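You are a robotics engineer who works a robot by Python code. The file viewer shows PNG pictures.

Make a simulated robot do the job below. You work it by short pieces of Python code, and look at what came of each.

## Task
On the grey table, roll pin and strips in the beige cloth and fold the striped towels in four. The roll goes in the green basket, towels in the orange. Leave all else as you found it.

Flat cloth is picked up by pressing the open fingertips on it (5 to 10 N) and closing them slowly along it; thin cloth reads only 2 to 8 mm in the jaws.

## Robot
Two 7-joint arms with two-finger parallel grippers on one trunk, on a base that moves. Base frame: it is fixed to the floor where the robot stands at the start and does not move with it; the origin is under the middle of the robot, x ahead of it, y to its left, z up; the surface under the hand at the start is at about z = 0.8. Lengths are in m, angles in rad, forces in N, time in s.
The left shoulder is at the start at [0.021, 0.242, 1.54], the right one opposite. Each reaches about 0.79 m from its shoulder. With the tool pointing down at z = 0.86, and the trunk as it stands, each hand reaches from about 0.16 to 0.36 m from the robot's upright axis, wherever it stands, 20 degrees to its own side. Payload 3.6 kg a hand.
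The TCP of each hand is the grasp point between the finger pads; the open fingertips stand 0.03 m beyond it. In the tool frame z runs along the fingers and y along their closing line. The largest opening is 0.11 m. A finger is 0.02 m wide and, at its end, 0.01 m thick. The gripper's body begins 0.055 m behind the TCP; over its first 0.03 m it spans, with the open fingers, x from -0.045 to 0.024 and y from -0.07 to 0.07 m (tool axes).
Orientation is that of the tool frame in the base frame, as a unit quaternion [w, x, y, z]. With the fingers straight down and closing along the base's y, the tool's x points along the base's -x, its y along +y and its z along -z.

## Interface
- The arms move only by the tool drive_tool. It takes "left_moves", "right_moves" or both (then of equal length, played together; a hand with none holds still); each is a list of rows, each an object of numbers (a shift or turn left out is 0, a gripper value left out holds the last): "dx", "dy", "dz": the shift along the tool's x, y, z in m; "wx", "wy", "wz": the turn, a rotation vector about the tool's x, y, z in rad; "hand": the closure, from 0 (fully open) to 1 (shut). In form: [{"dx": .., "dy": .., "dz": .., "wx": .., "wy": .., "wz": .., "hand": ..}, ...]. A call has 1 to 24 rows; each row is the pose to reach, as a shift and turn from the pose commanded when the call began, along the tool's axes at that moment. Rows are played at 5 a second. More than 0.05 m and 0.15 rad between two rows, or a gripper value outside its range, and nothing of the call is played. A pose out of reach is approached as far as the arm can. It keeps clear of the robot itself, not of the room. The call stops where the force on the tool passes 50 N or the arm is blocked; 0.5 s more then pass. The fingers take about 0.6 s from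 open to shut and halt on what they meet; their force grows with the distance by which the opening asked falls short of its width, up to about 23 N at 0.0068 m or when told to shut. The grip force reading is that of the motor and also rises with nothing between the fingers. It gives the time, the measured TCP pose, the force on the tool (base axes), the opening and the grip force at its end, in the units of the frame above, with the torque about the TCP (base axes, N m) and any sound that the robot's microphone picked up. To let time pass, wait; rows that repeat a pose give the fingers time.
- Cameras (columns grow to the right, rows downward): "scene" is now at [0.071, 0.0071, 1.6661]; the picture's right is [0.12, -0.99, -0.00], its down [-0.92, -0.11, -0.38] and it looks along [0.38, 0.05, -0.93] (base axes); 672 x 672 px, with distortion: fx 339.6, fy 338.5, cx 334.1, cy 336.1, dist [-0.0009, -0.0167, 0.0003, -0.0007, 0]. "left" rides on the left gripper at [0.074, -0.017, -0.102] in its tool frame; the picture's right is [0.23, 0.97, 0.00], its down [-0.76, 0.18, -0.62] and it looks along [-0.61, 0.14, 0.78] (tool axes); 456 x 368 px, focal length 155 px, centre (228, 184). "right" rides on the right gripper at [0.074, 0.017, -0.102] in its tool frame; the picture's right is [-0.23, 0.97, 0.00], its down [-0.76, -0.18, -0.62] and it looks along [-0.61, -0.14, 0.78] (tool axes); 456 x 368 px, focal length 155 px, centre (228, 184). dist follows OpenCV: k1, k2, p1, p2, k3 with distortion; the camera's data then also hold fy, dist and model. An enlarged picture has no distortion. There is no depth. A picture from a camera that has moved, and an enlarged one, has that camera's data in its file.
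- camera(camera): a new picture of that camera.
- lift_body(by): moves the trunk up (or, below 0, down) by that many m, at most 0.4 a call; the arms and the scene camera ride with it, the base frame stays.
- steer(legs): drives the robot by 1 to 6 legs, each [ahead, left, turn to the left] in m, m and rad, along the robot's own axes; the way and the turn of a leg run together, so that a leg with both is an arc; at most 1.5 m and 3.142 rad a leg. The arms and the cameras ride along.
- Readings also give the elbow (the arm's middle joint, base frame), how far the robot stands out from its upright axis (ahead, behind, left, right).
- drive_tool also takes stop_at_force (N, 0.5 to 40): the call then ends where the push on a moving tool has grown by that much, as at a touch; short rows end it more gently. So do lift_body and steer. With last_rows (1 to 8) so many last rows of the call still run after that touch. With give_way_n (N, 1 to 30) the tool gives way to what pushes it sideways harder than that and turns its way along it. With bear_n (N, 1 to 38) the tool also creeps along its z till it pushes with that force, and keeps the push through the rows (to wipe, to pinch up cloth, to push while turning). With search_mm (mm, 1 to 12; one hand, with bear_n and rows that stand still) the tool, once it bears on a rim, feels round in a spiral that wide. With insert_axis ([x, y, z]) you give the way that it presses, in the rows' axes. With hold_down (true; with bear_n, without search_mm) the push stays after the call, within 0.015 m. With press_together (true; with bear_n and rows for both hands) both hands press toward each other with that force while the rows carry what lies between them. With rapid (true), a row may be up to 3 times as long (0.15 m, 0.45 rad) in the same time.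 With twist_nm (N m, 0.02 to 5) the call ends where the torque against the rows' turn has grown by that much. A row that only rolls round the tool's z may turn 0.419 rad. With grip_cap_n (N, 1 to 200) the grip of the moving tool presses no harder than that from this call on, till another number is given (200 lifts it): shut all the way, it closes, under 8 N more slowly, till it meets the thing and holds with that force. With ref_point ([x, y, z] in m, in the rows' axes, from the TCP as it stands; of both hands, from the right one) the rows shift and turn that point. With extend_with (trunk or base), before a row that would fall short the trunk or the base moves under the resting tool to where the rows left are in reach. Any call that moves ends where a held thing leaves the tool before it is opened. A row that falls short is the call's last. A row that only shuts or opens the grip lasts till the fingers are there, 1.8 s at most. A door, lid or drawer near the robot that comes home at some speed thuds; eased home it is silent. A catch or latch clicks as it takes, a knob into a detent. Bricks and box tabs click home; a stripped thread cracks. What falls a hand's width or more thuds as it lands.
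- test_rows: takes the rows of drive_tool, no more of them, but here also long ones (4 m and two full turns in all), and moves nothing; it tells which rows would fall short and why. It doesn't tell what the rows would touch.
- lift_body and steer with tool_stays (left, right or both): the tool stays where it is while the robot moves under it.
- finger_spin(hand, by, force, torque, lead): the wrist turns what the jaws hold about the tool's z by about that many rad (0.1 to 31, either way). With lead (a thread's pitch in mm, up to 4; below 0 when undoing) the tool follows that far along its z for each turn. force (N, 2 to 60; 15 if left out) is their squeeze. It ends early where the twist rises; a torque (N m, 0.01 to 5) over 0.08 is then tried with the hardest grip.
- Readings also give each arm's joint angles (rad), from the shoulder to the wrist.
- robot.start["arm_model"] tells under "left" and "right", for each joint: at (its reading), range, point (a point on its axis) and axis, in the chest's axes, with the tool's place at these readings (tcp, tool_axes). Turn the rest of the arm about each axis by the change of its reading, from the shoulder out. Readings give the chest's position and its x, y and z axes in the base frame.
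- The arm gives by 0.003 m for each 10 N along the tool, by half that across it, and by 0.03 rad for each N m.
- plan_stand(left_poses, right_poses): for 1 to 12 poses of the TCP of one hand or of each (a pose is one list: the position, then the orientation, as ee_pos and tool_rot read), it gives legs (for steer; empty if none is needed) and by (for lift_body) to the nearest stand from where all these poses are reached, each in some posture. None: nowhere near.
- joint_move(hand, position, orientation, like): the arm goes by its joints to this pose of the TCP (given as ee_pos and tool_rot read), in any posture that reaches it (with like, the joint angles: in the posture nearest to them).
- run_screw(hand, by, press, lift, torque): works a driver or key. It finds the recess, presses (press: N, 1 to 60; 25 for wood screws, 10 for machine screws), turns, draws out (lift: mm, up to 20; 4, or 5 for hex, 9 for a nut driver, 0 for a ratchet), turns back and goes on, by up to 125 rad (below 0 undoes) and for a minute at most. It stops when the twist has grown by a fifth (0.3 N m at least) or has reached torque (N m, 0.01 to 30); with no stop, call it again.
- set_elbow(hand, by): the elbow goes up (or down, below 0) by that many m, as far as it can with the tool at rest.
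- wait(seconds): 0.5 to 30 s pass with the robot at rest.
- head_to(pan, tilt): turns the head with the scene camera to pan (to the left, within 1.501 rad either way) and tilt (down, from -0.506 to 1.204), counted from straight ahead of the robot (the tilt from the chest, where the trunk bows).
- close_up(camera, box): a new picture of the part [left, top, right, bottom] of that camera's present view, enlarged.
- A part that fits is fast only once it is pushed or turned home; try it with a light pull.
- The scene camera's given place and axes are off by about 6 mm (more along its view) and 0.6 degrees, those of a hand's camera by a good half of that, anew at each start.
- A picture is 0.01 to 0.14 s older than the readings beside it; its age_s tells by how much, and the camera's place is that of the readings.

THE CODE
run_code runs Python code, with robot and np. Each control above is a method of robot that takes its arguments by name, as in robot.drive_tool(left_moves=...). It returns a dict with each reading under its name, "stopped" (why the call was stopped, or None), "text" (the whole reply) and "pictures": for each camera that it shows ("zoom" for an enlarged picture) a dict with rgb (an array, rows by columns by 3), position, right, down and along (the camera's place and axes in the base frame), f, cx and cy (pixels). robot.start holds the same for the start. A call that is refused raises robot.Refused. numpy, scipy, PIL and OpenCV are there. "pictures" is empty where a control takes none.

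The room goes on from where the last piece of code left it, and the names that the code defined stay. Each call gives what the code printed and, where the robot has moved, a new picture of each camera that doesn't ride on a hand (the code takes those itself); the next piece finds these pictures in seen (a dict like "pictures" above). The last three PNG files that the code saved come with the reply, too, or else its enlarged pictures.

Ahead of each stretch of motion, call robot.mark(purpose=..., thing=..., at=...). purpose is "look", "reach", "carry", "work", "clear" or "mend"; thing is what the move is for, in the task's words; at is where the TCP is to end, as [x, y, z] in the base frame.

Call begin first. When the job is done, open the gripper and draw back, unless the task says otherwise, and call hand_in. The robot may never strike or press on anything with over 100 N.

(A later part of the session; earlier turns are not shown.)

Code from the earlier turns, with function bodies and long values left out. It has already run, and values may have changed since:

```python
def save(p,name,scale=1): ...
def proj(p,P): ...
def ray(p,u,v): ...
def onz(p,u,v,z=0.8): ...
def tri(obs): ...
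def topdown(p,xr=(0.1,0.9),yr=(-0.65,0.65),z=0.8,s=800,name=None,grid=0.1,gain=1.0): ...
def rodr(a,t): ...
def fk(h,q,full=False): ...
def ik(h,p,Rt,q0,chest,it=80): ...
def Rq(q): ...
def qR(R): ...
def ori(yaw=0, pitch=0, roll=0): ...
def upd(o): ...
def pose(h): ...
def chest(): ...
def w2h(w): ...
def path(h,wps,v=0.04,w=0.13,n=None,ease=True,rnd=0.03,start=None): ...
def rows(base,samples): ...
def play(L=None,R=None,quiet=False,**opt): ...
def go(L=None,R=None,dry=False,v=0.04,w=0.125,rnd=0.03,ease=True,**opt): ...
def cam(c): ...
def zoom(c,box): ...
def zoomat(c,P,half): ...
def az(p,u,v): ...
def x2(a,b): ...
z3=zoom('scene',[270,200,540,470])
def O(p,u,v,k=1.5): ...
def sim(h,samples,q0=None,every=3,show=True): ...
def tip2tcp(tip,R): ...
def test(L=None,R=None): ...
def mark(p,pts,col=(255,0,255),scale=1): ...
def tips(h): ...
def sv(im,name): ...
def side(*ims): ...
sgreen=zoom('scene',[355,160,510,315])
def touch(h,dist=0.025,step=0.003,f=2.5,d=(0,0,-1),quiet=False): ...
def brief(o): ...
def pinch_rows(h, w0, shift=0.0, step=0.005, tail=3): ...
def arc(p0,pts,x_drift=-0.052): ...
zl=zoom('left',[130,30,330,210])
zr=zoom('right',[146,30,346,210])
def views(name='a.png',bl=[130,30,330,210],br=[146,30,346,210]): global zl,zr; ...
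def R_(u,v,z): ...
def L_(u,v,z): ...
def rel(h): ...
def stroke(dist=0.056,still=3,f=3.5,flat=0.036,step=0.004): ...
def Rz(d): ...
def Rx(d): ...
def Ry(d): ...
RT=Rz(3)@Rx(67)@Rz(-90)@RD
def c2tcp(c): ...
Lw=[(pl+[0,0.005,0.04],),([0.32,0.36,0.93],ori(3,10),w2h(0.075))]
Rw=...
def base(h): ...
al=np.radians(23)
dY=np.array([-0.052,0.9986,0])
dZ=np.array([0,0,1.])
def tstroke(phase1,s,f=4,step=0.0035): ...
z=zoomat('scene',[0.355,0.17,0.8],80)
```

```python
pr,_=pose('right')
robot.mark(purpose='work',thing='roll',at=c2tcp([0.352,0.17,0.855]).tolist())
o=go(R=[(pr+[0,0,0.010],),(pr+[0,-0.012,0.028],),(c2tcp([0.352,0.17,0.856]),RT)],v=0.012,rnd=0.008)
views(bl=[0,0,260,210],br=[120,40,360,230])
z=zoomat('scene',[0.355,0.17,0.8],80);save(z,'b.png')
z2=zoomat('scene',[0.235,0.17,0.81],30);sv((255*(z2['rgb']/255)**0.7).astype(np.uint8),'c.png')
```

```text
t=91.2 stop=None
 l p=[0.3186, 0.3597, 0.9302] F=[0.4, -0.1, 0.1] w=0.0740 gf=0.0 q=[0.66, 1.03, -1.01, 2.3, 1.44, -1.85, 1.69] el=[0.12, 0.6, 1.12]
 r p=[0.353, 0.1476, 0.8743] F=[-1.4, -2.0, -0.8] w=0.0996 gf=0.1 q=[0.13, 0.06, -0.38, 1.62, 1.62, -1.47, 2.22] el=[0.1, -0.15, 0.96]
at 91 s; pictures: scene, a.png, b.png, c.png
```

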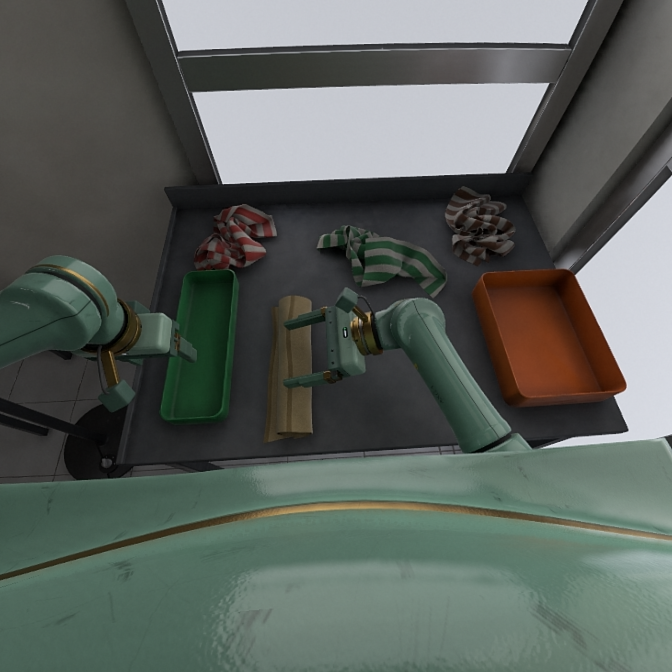

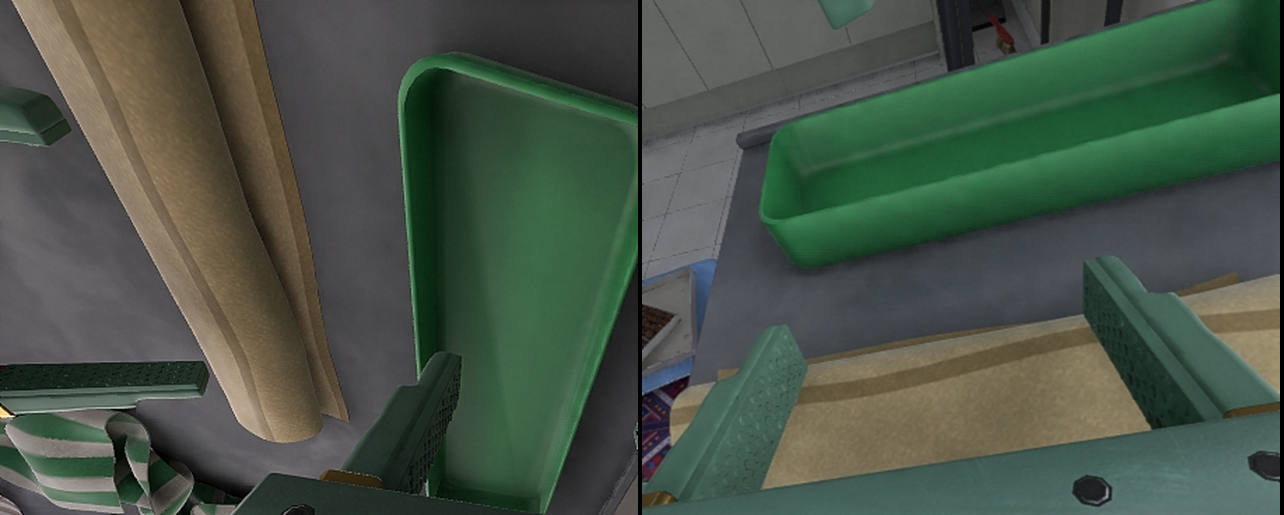

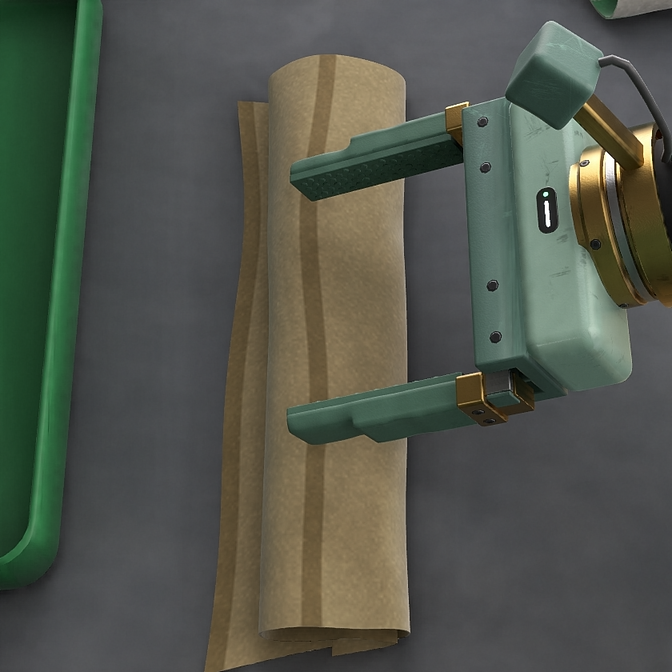

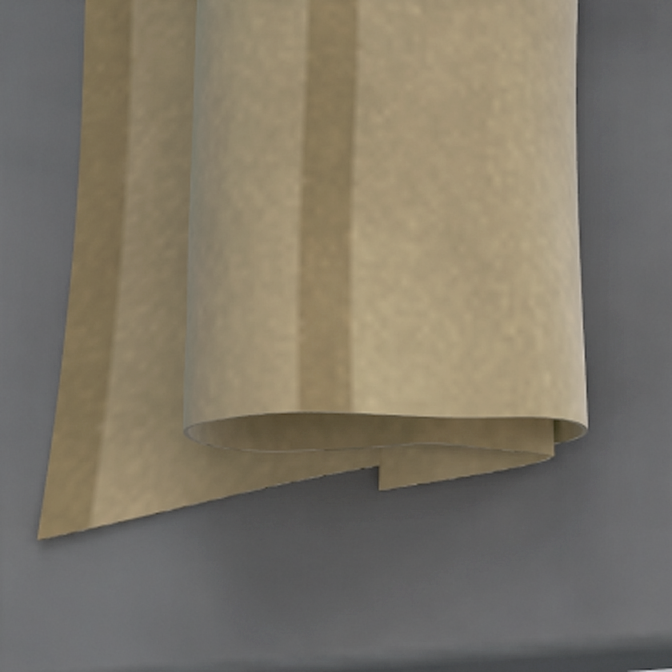

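```python
print([onz(z,u,v,.819) for u,v in[(268,130),(268,300),(260,600)]],[onz(z,u,v,.815) for u,v in[(405,90),(405,300),(409,600)]])
print('basket',[onz(z,u,v,.8) for u,v in[(58,540),(100,30)]])
robot.mark(purpose='work',thing='roll',at=[0.349,0.245,0.838])
o=go(R=[(c2tcp([0.352,0.171,0.842]),RT)],v=0.01,quiet=True)
o=touch('right',dist=0.012,step=0.002,f=2.0)
o=tstroke(True,0.039,step=0.0045)
views(bl=[0,0,260,210],br=[120,40,360,230])
z=zoomat('scene',[0.355,0.2,0.8],80);save(z,'b.png')
```

```text
[array([0.4518, 0.2058, 0.819 ]), array([0.364 , 0.1987, 0.819 ]), array([0.2322, 0.1913, 0.819 ])] [array([0.477 , 0.1422, 0.815 ]), array([0.3662, 0.1381, 0.815 ]), array([0.2335, 0.1316, 0.815 ])]
basket [array([0.2609, 0.2821, 0.8   ]), array([0.5214, 0.2993, 0.8   ])]
t=93.5 stop=stopped in row 5 (right hand): the force on the tool changed by as much as was asked; the commanded pose now lies on the row's line, as far along as the tool got
 l p=[0.3185, 0.3596, 0.9302] F=[0.3, -0.1, 0.2] w=0.0740 gf=0.0 q=[0.66, 1.03, -1.01, 2.3, 1.44, -1.85, 1.69] el=[0.12, 0.6, 1.12]
 r p=[0.3537, 0.1492, 0.8551] F=[-2.0, -2.3, 0.4] w=0.0996 gf=0.1 q=[0.13, 0.04, -0.38, 1.56, 1.61, -1.44, 2.16] el=[0.1, -0.15, 0.95]
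 !! stopped in row 5 (right hand): the force on the tool changed by as much as was asked; the commanded pose now lies on the row's line, as far along as the tool got
t=98.6 stop=None
 l p=[0.3187, 0.3595, 0.9302] F=[0.3, 0.0, 0.0] w=0.0740 gf=0.0 q=[0.66, 1.03, -1.01, 2.3, 1.44, -1.85, 1.69] el=[0.12, 0.6, 1.12]
 r p=[0.3487, 0.238, 0.8399] F=[-1.4, -2.1, 0.9] w=0.0996 gf=0.0 q=[0.22, -0.09, -0.53, 1.34, 1.46, -1.22, 2.08] el=[0.12, -0.1, 0.96]
at 99 s; pictures: scene, a.png, b.png
```

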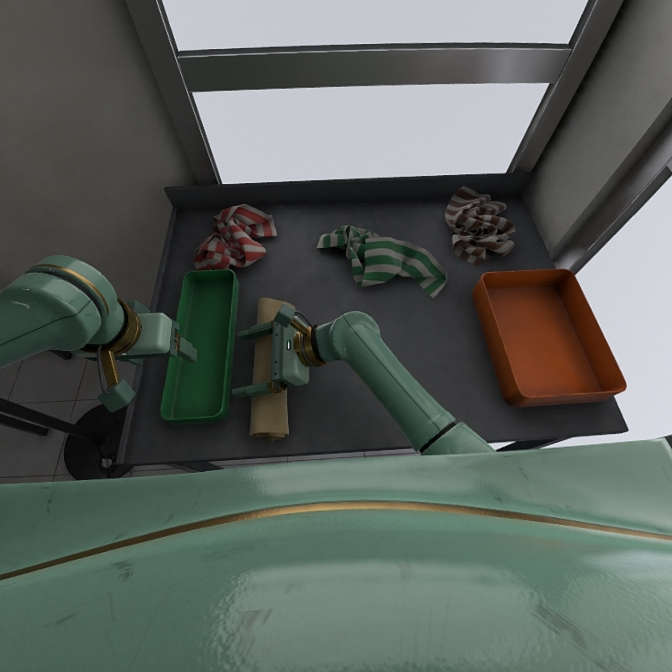

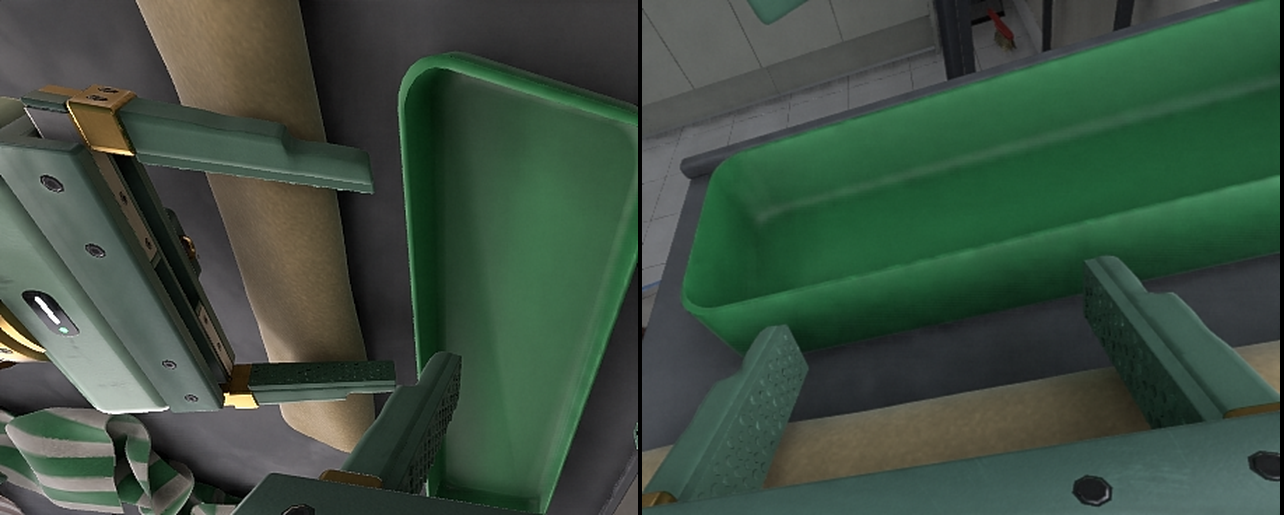

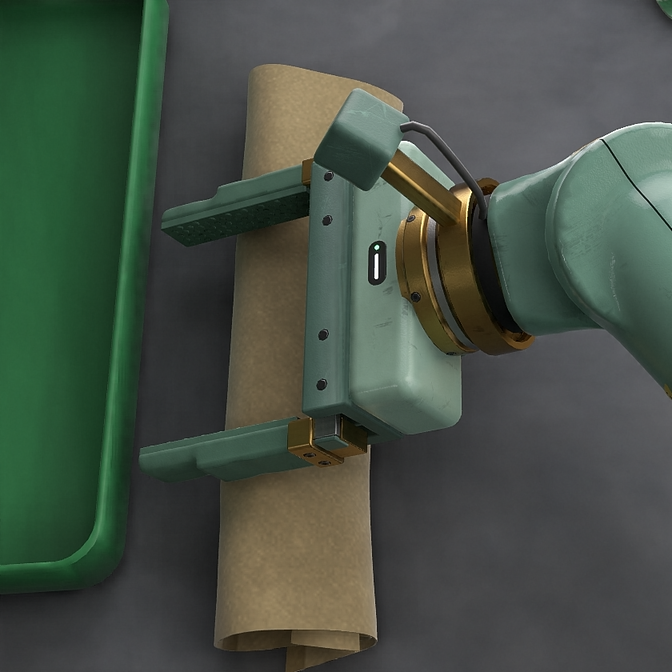

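```python
pr,_=pose('right')
robot.mark(purpose='clear',thing='roll',at=[0.42,-0.09,0.95])
a=path('right',[(pr+[0,0,0.012],),(pr+[0,-0.015,0.035],)],v=0.012,ease=False,rnd=0.005)
a+=path('right',[([0.36,0.1,0.92],),([0.42,-0.09,0.95],ori(3,10,10),w2h(0.06))],start=a[-1])
o=play(R=a)
views(bl=[0,0,260,210],br=[196,0,456,210])
z=zoomat('scene',[0.355,0.2,0.8],80);save(z,'b.png')
z2=zoomat('scene',[0.235,0.21,0.81],30);sv((255*(z2['rgb']/255)**0.7).astype(np.uint8),'c.png')
```

```text
t=104.8 stop=None
 l p=[0.3187, 0.3596, 0.9302] F=[0.2, -0.1, 0.3] w=0.0740 gf=0.1 q=[0.66, 1.03, -1.01, 2.3, 1.44, -1.85, 1.69] el=[0.12, 0.6, 1.12]
 r p=[0.42, -0.0901, 0.9498] F=[-0.4, -0.7, 0.1] w=0.0597 gf=0.1 q=[0.51, 0.68, -0.57, 2.08, 1.57, -2.12, 1.56] el=[0.2, -0.32, 1.04]
at 105 s; pictures: scene, a.png, b.png, c.png
```

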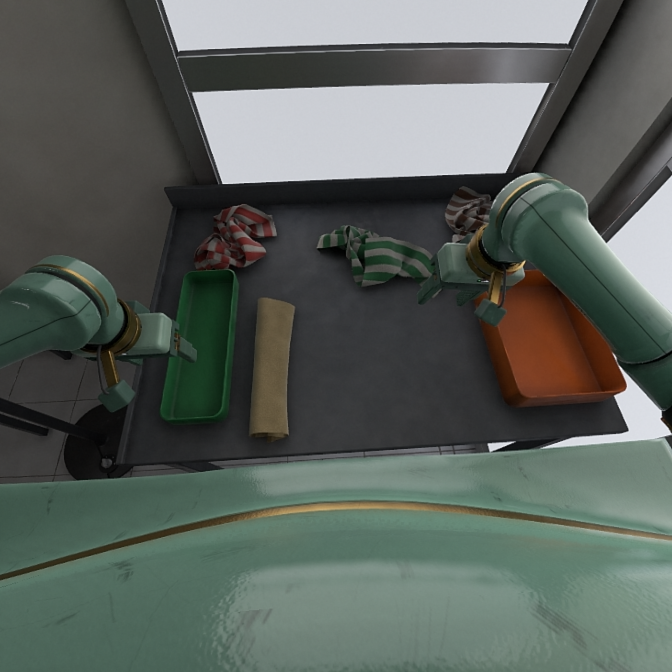

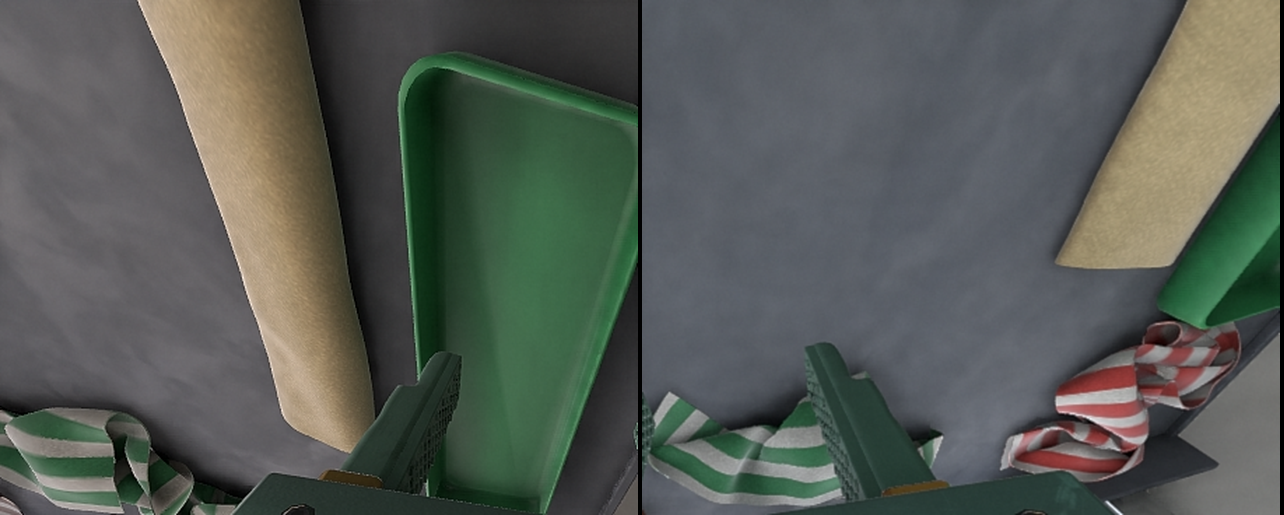

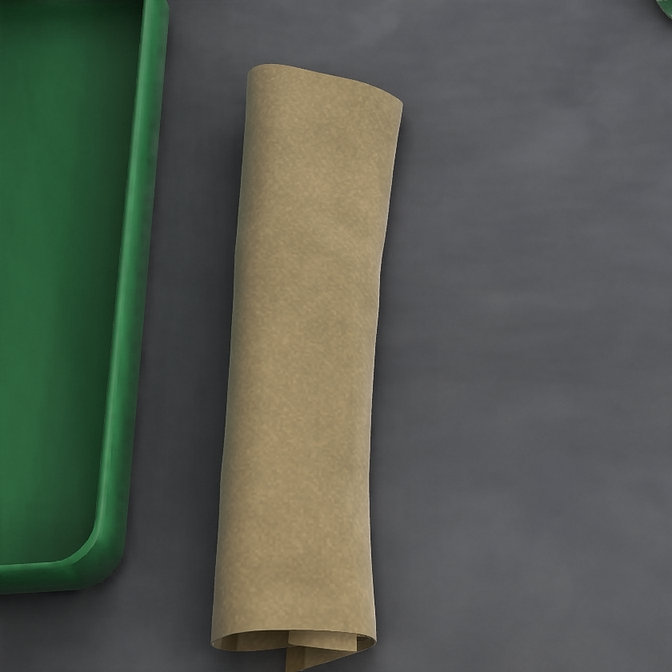

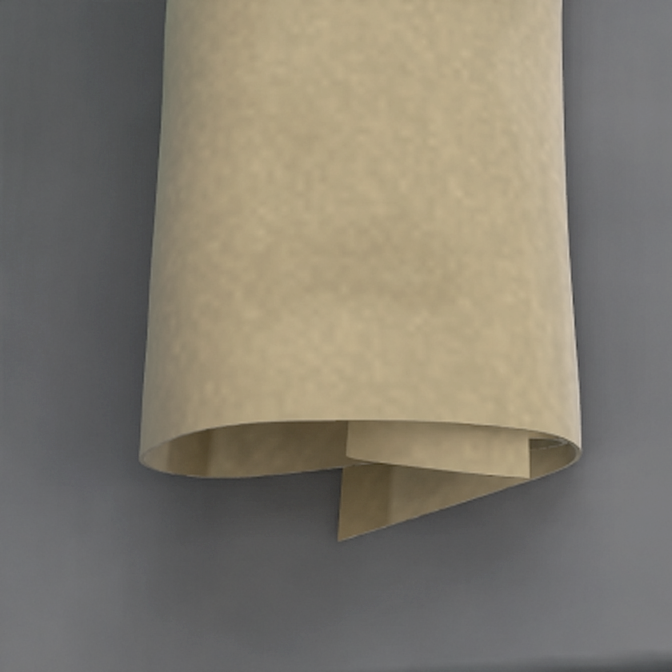

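```python
print('front',[onz(z,u,v,.819) for u,v in[(246,100),(232,320),(214,600)]],'\nrear',[onz(z,u,v,.812) for u,v in[(403,110),(378,320),(374,600)]])
print('ends',onz(z,270,64,.836),onz(z,403,103,.812),onz(z,300,630,.836),onz(z2,340,541,.802))
zb=zoom('scene',[140,255,320,450])
lb=cam('left');rb=cam('right')
sv(side(topdown(zb,xr=(0.18,0.6),yr=(0.16,0.46),z=0.845,s=2000,grid=0.05,gain=1.4),topdown(lb,xr=(0.18,0.6),yr=(0.16,0.46),z=0.845,s=2000,grid=0.05,gain=1.2)),'a.png')
```

```text
front [array([0.4684, 0.2493, 0.819 ]), array([0.3544, 0.2431, 0.819 ]), array([0.2322, 0.2364, 0.819 ])] 
rear [array([0.4676, 0.175 , 0.812 ]), array([0.3578, 0.1797, 0.812 ]), array([0.2341, 0.1731, 0.812 ])]
ends [0.4777 0.2356 0.836 ] [0.4715 0.1752 0.812 ] [0.2173 0.1976 0.836 ] [0.206  0.2079 0.802 ]
at 105 s; pictures: a.png
```

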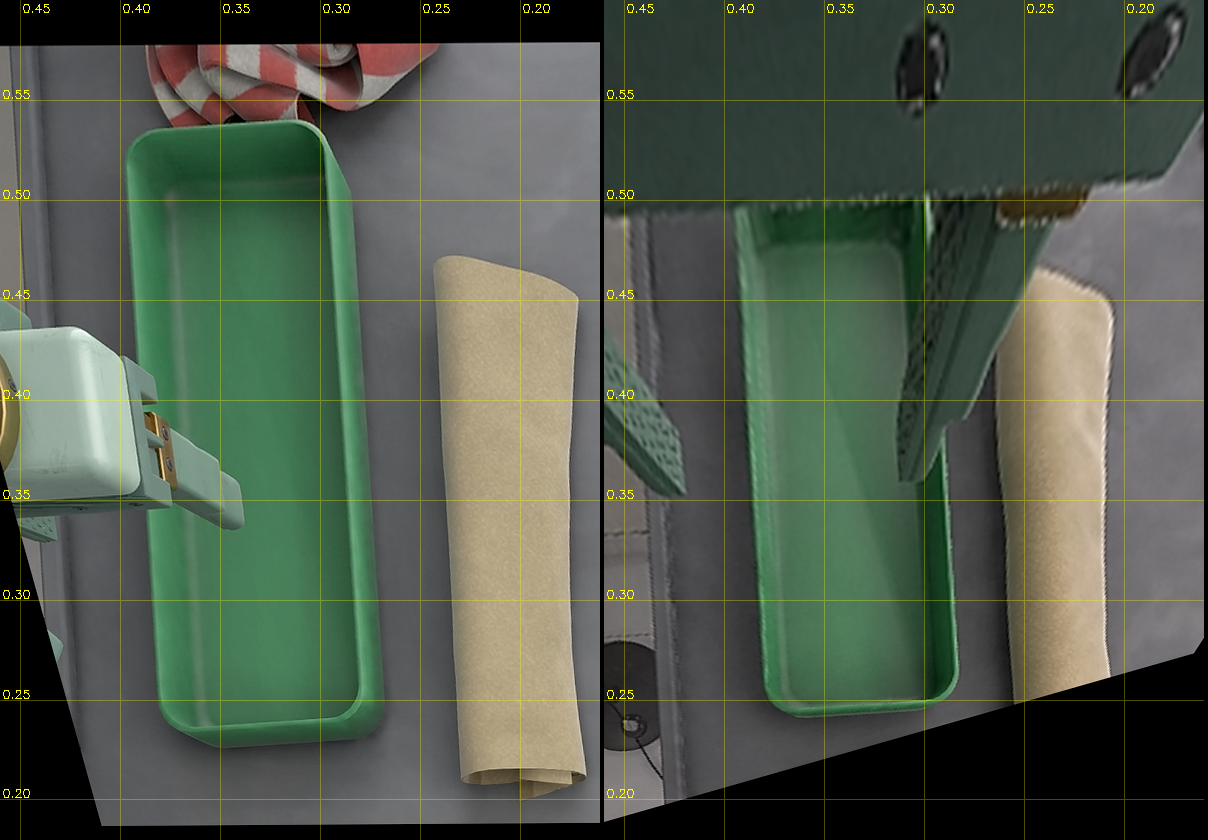

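```python
RG=ori(3)
g=np.array([0.357,0.2095,0.8335])
robot.mark(purpose='reach',thing='roll',at=g.tolist())
o=go(L=[(g+[0,0.015,0.085],RG,w2h(0.08)),(g+[0,0,0.05],),(g,)],v=0.03,rnd=0.015)
sm=[(g+[0,(0.08-w)/2*0.55,0],RG,w2h(w)) for w in(0.072,0.064,0.056,0.05,0.044)]
sm+=[(sm[-1][0],RG,w2h(0.036)),(sm[-1][0],RG,w2h(0.026)),(sm[-1][0],RG,w2h(0.026))]
o=play(L=sm,grip_cap_n=18)
views(bl=[100,0,360,210],br=[256,0,456,180])
z=zoomat('scene',[0.355,0.2,0.8],80);save(z,'b.png')
```

```text
t=107.0 stop=None
 l p=[0.3574, 0.2093, 0.8326] F=[0.0, -0.1, 0.2] w=0.0799 gf=0.0 q=[0.73, 0.44, -1.21, 1.75, 1.39, -1.95, 1.77] el=[0.2, 0.45, 1.04]
 r p=[0.42, -0.0901, 0.9497] F=[-0.7, -0.7, -0.1] w=0.0597 gf=0.2 q=[0.51, 0.67, -0.57, 2.08, 1.56, -2.11, 1.56] el=[0.2, -0.32, 1.04]
t=108.9 stop=None
 l p=[0.3563, 0.2191, 0.8353] F=[0.4, -1.4, 3.1] w=0.0494 gf=18.1 q=[0.72, 0.48, -1.2, 1.78, 1.39, -1.93, 1.74] el=[0.2, 0.46, 1.04]
 r p=[0.4198, -0.0901, 0.9497] F=[-0.5, -0.5, 0.1] w=0.0597 gf=0.1 q=[0.51, 0.67, -0.57, 2.08, 1.56, -2.11, 1.56] el=[0.2, -0.32, 1.04]
at 109 s; pictures: scene, a.png, b.png
```

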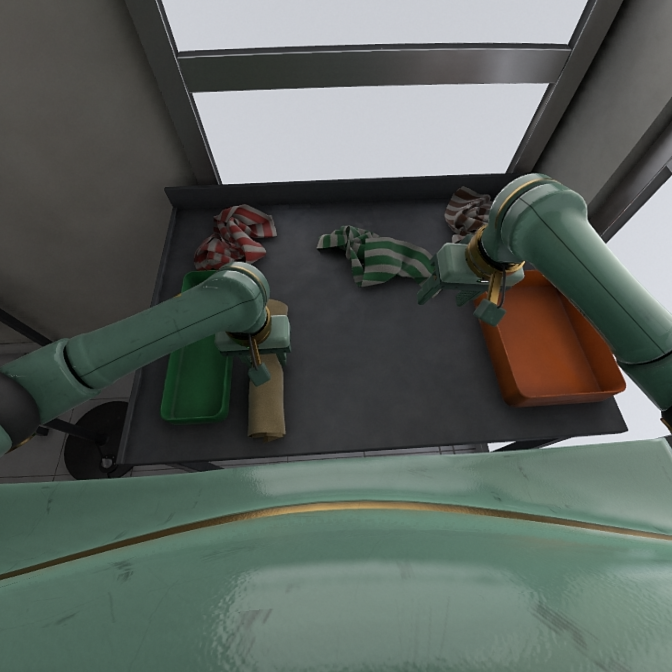

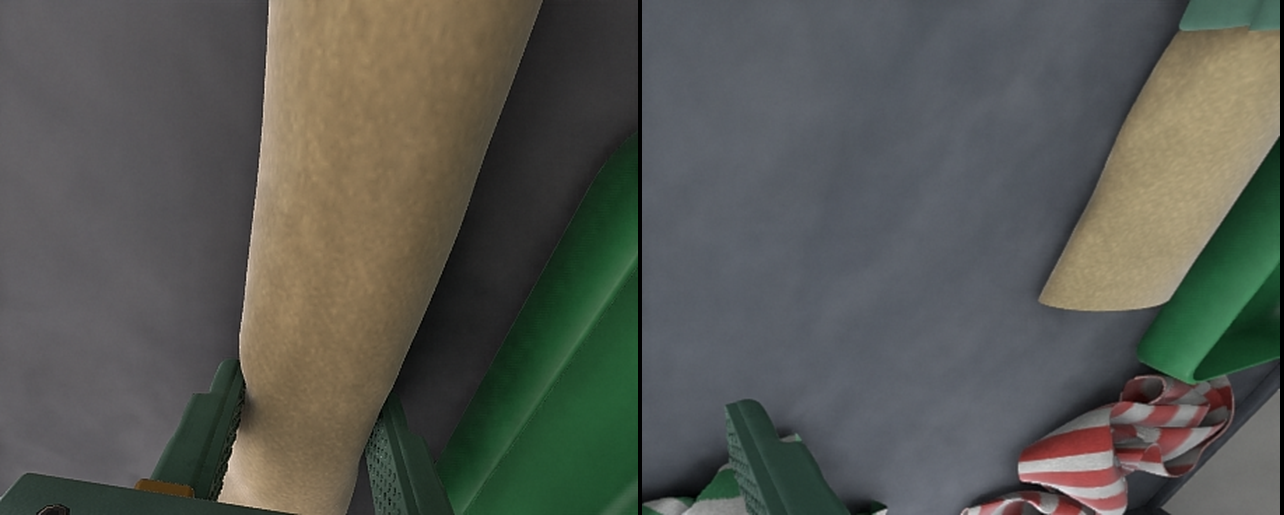

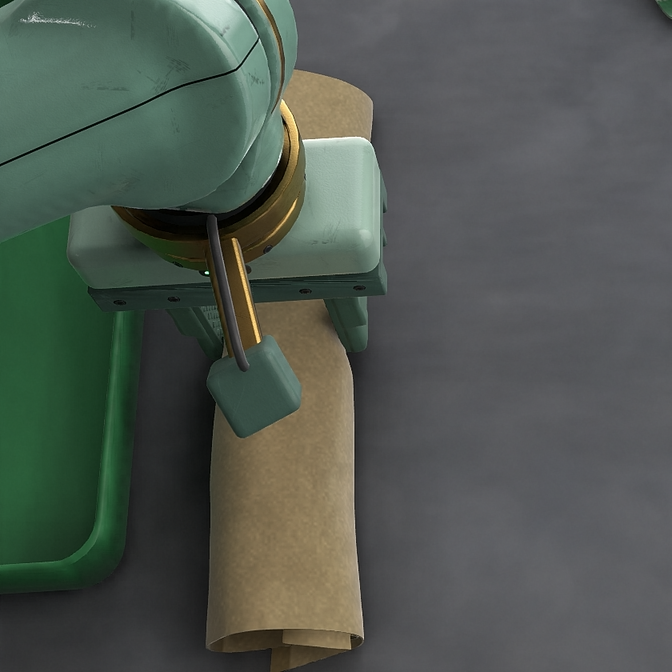

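```python
pl,_=pose('left');RG2=ori(3.5)
robot.mark(purpose='carry',thing='roll',at=[0.403,0.343,0.838])
o=go(L=[(pl+[0,0,0.025],),(pl+[0.005,0.005,0.078],),([0.403,0.348,0.91],RG2)],v=0.018,rnd=0.02)
views(bl=[60,0,400,240],br=[296,40,456,200])
z=zoomat('scene',[0.39,0.34,0.85],95);save(z,'b.png')
```

```text
t=112.4 stop=None
 l p=[0.4042, 0.348, 0.91] F=[0.3, -0.3, -1.9] w=0.0491 gf=17.4 q=[0.84, 0.76, -1.03, 1.83, 1.67, -2.01, 1.55] el=[0.19, 0.54, 1.1]
 r p=[0.4201, -0.0899, 0.9496] F=[-0.6, -0.4, 0.0] w=0.0597 gf=0.0 q=[0.51, 0.68, -0.57, 2.08, 1.57, -2.12, 1.56] el=[0.2, -0.32, 1.04]
at 113 s; pictures: scene, a.png, b.png
```

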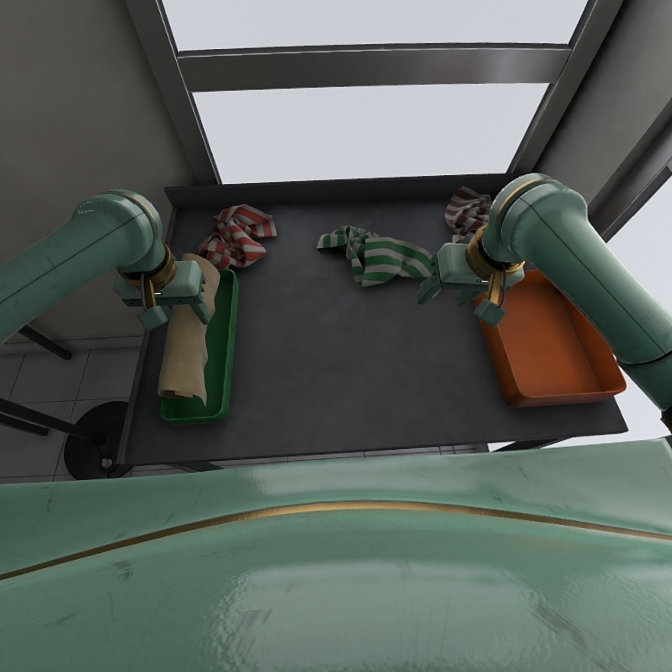

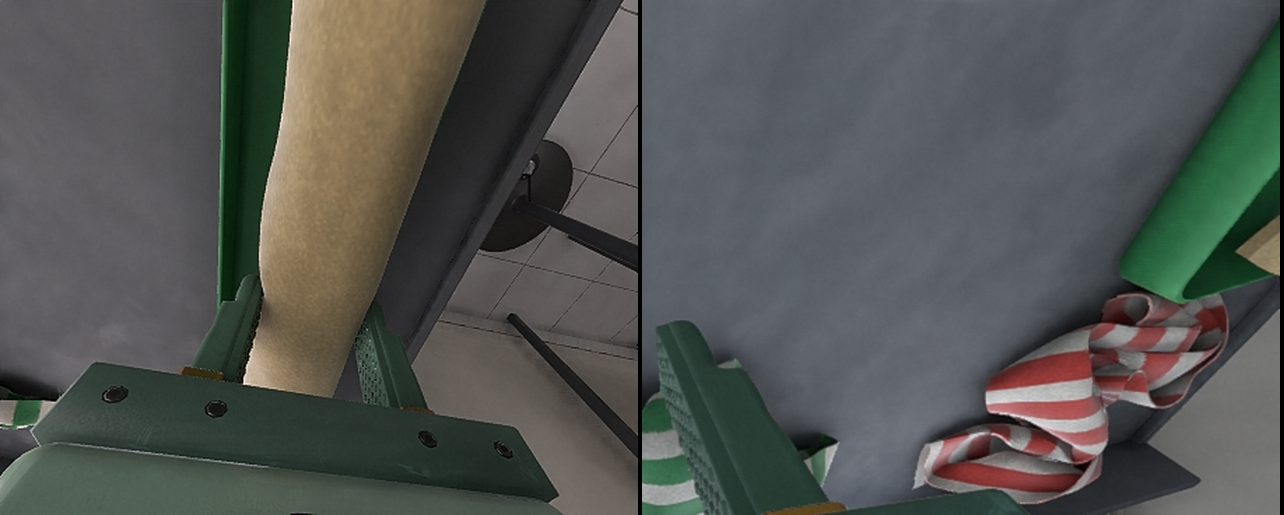

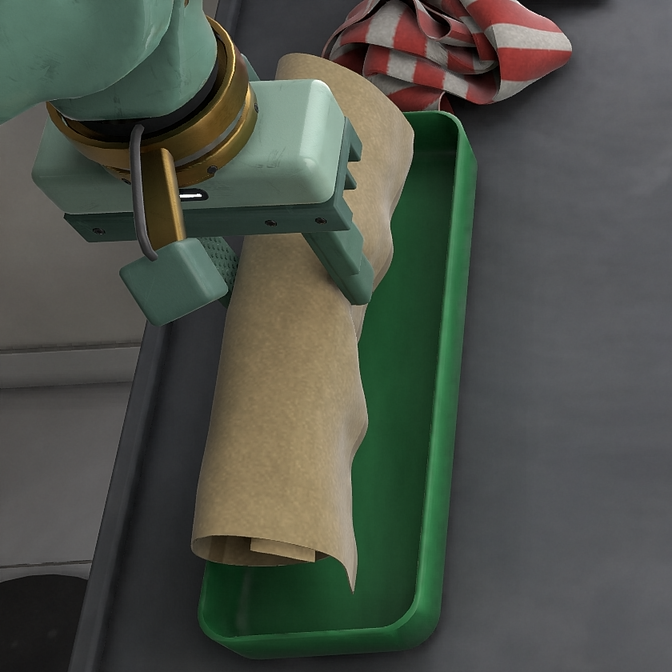

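```python
print('near top',onz(z,270,535,.912),'corner',onz(z,354,594,.86),'far',onz(z,300,53,.912),onz(z,414,130,.88),'side',onz(z,366,425,.875),onz(z,192,545,.895))
print('rim',onz(z,320,633,.84),onz(z,430,113,.84),onz(z,437,340,.84),onz(z,205,580,.84))
```

```text
near top [0.2634 0.3231 0.912 ] corner [0.2524 0.3033 0.86  ] far [0.5243 0.3629 0.912 ] [0.4993 0.3089 0.88  ] side [0.3298 0.3065 0.875 ] [0.2641 0.3641 0.895 ]
rim [0.2393 0.3237 0.84  ] [0.5419 0.3181 0.84  ] [0.3934 0.2919 0.84  ] [0.2641 0.3833 0.84  ]
at 113 s; pictures: none, as the robot has not moved
```

```python
robot.mark(purpose='carry',thing='roll',at=[0.404,0.341,0.838])
o=go(L=[([0.404,0.349,0.868],),([0.404,0.343,0.852],),([0.404,0.341,0.846],)],v=0.008,rnd=0.004,stop_at_force=5)
o=touch('left',dist=0.012,step=0.002,f=2.5)
views(bl=[60,0,400,240],br=[296,40,456,200])
z=zoomat('scene',[0.39,0.34,0.82],95);save(z,'b.png')
```

```text
t=116.7 stop=None
 l p=[0.4032, 0.3408, 0.8455] F=[0.4, -0.1, -1.3] w=0.0483 gf=16.0 q=[0.72, 0.68, -1.01, 1.7, 1.46, -1.87, 1.41] el=[0.18, 0.52, 1.07]
 r p=[0.42, -0.0899, 0.9497] F=[-0.7, -0.4, -0.1] w=0.0597 gf=0.0 q=[0.51, 0.68, -0.57, 2.08, 1.57, -2.12, 1.56] el=[0.2, -0.32, 1.04]
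t=118.3 stop=stopped in row 5 (left hand): the force on the tool changed by as much as was asked; the commanded pose now lies on the row's line, as far along as the tool got
 l p=[0.4039, 0.3412, 0.8393] F=[-0.1, -0.5, -0.4] w=0.0481 gf=15.2 q=[0.71, 0.67, -1.02, 1.68, 1.45, -1.85, 1.39] el=[0.18, 0.52, 1.06]
 r p=[0.4199, -0.09, 0.9497] F=[-0.5, -0.3, 0.0] w=0.0597 gf=0.0 q=[0.51, 0.68, -0.57, 2.08, 1.57, -2.12, 1.56] el=[0.2, -0.32, 1.04]
 !! stopped in row 5 (left hand): the force on the tool changed by as much as was asked; the commanded pose now lies on the row's line, as far along as the tool got
at 118 s; pictures: scene, a.png, b.png
```

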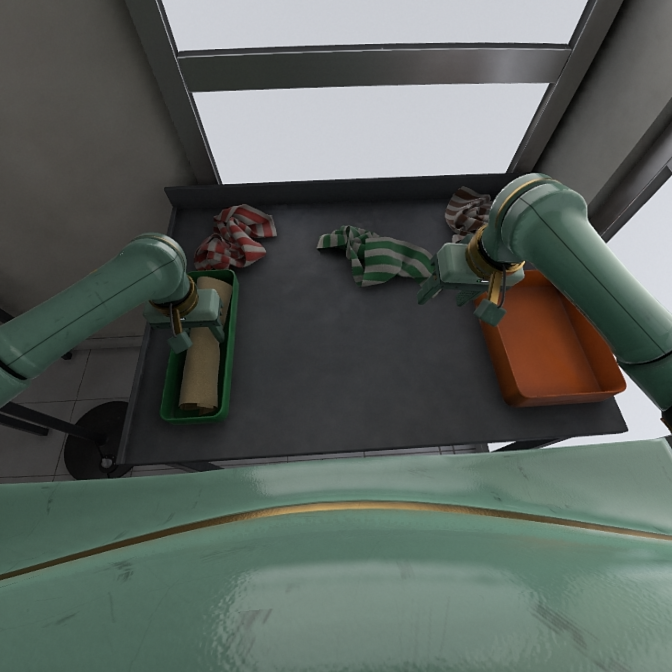

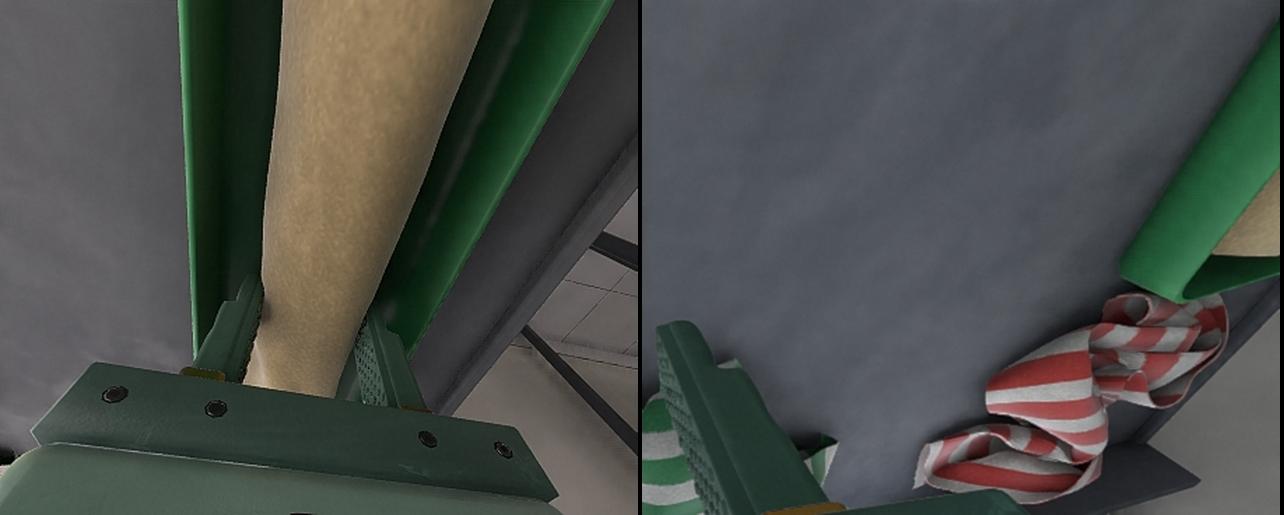

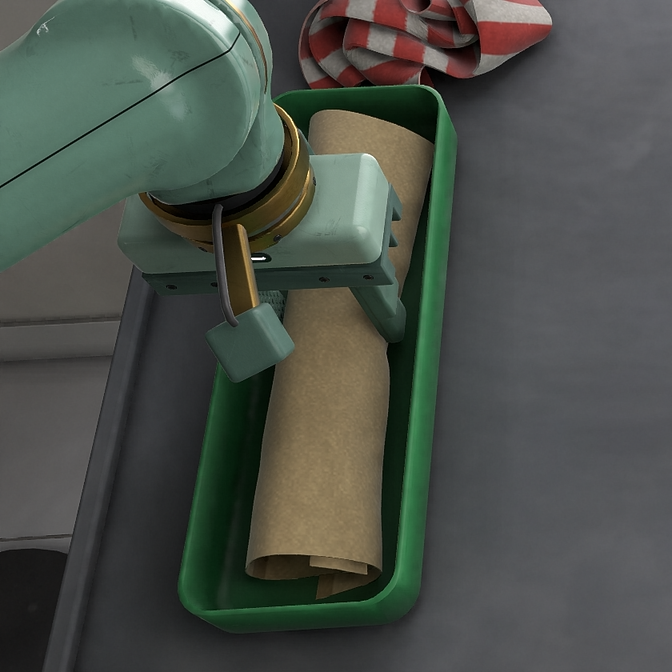

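```python
pl,Rl=pose('left')
robot.mark(purpose='clear',thing='roll',at=[0.43,0.31,0.96])
b=[(pl,Rl,w2h(0.052)),(pl,Rl,w2h(0.058)),(pl+[0,0,0.004],Rl,w2h(0.06)),(pl+[0,0,0.016],Rl,w2h(0.06))]
b+=path('left',[(pl+[0,0,0.07],),([0.43,0.31,0.96],ori(3,15))],start=b[-1],v=0.03,rnd=0.015)
o=play(L=b)
z=zoomat('scene',[0.39,0.34,0.82],95);save(z,'b.png')
zg=zoom('scene',[308,190,454,336]);save(zg,'a.png',1.5)
views('c.png',bl=[0,0,300,240],br=[156,0,456,240])
```

```text
t=121.0 stop=None
 l p=[0.4306, 0.3093, 0.9601] F=[-0.1, 0.1, 0.0] w=0.0605 gf=0.0 q=[0.88, 0.71, -1.01, 1.99, 1.49, -2.0, 1.68] el=[0.2, 0.53, 1.1]
 r p=[0.4199, -0.0899, 0.9497] F=[-0.5, -0.5, 0.0] w=0.0597 gf=0.0 q=[0.51, 0.67, -0.57, 2.08, 1.57, -2.12, 1.56] el=[0.2, -0.32, 1.04]
at 121 s; pictures: scene, b.png, a.png, c.png
```

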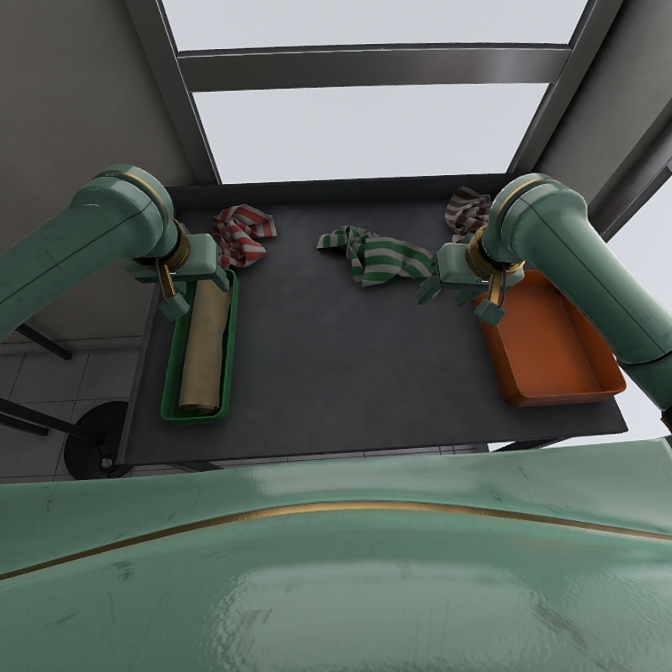

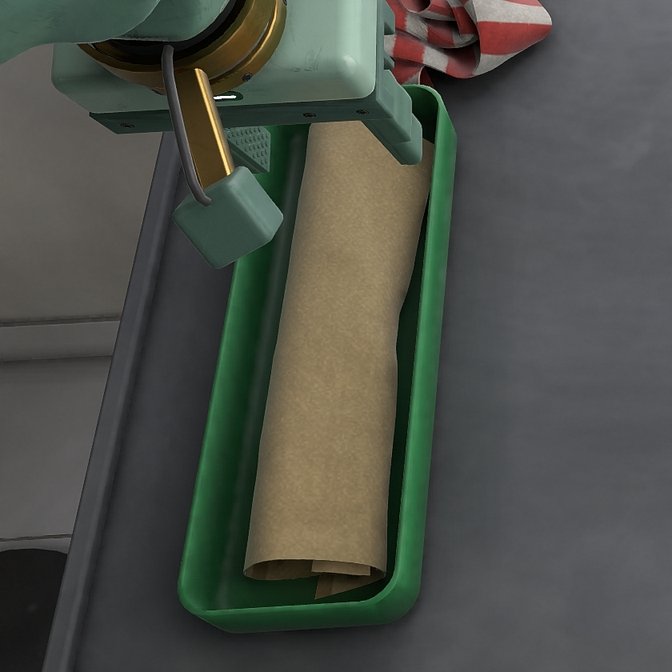

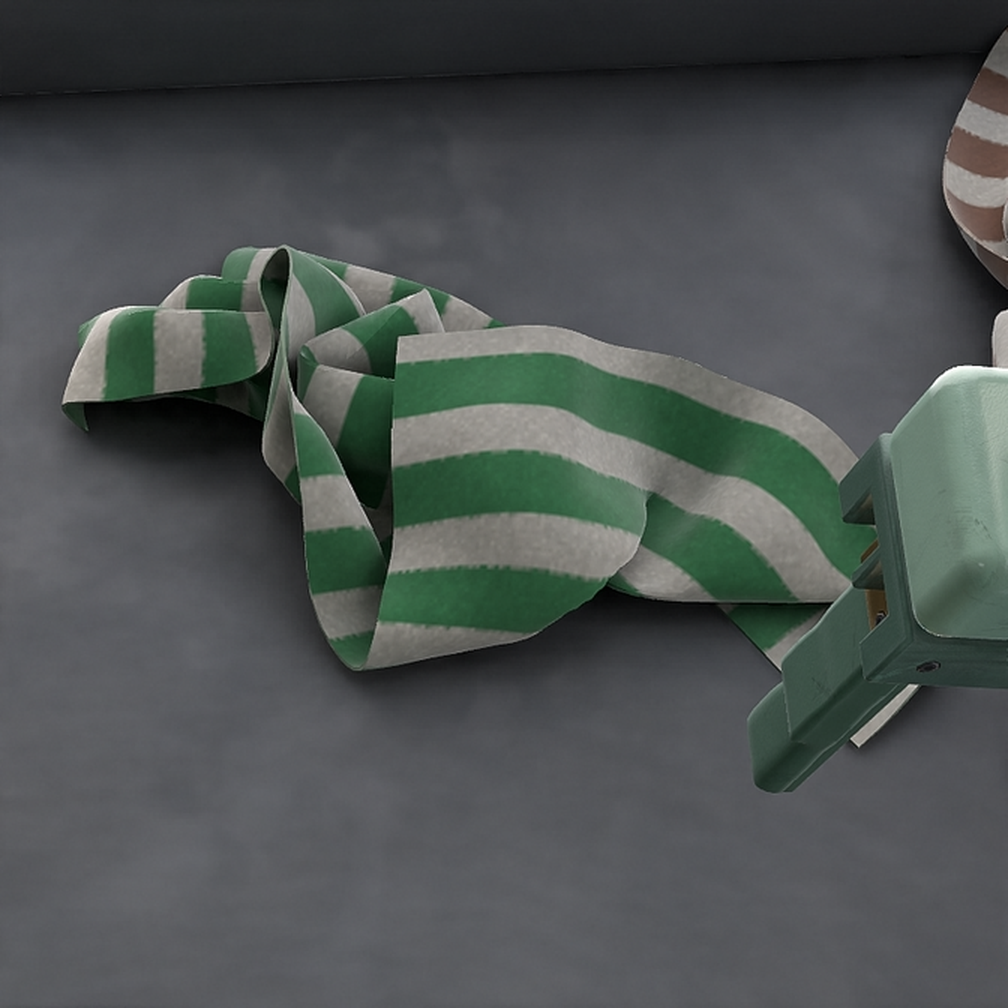

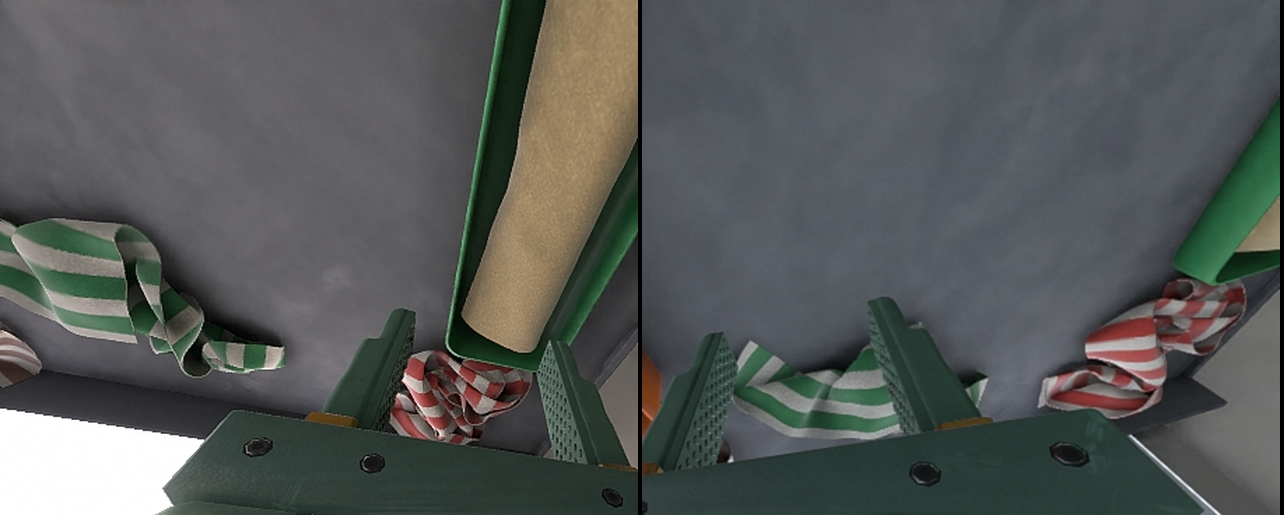

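```python
def T(*obs):
    X,e=tri([(p,u/k,v/k) for p,u,v,k in obs]);print(np.round(X,4),np.round(e,4));return X
B=T((zg,398,337,1.5),(z3,550,49,1.5),(zl,137,343,1.4))
A=T((zg,857,748,1.5),(z3,767,318,1.5),(zr,750-642,341,1.4))
print('fold',T((zg,365,670,1.5),(z3,497,233,1.5),(zl,122,224,1.4)))
print('C',T((zg,87,432,1.5),(z3,368,80,1.5)))
sv(topdown(sgreen,xr=(0.46,0.74),yr=(-0.2,0.18),z=0.81,s=2800,grid=0.05,gain=1.3),'a.png')
z_=zoom('left',[0,80,110,170]);save(z_,'b.png',1.6);zl2=z_
z_=zoom('right',[185,130,305,226]);save(z_,'c.png',1.6);zr2=z_
```

```text
[0.6252 0.0292 0.8455] [0.0012 0.0013 0.0023]
[ 0.5103 -0.1147  0.7918] [0.0027 0.0016 0.0039]
[0.5294 0.0396 0.8042] [0.0019 0.0018 0.0037]
fold [0.5294 0.0396 0.8042]
[0.5803 0.1247 0.85  ] [0.0007 0.0007]
C [0.5803 0.1247 0.85  ]
at 121 s; pictures: a.png, b.png, c.png
```

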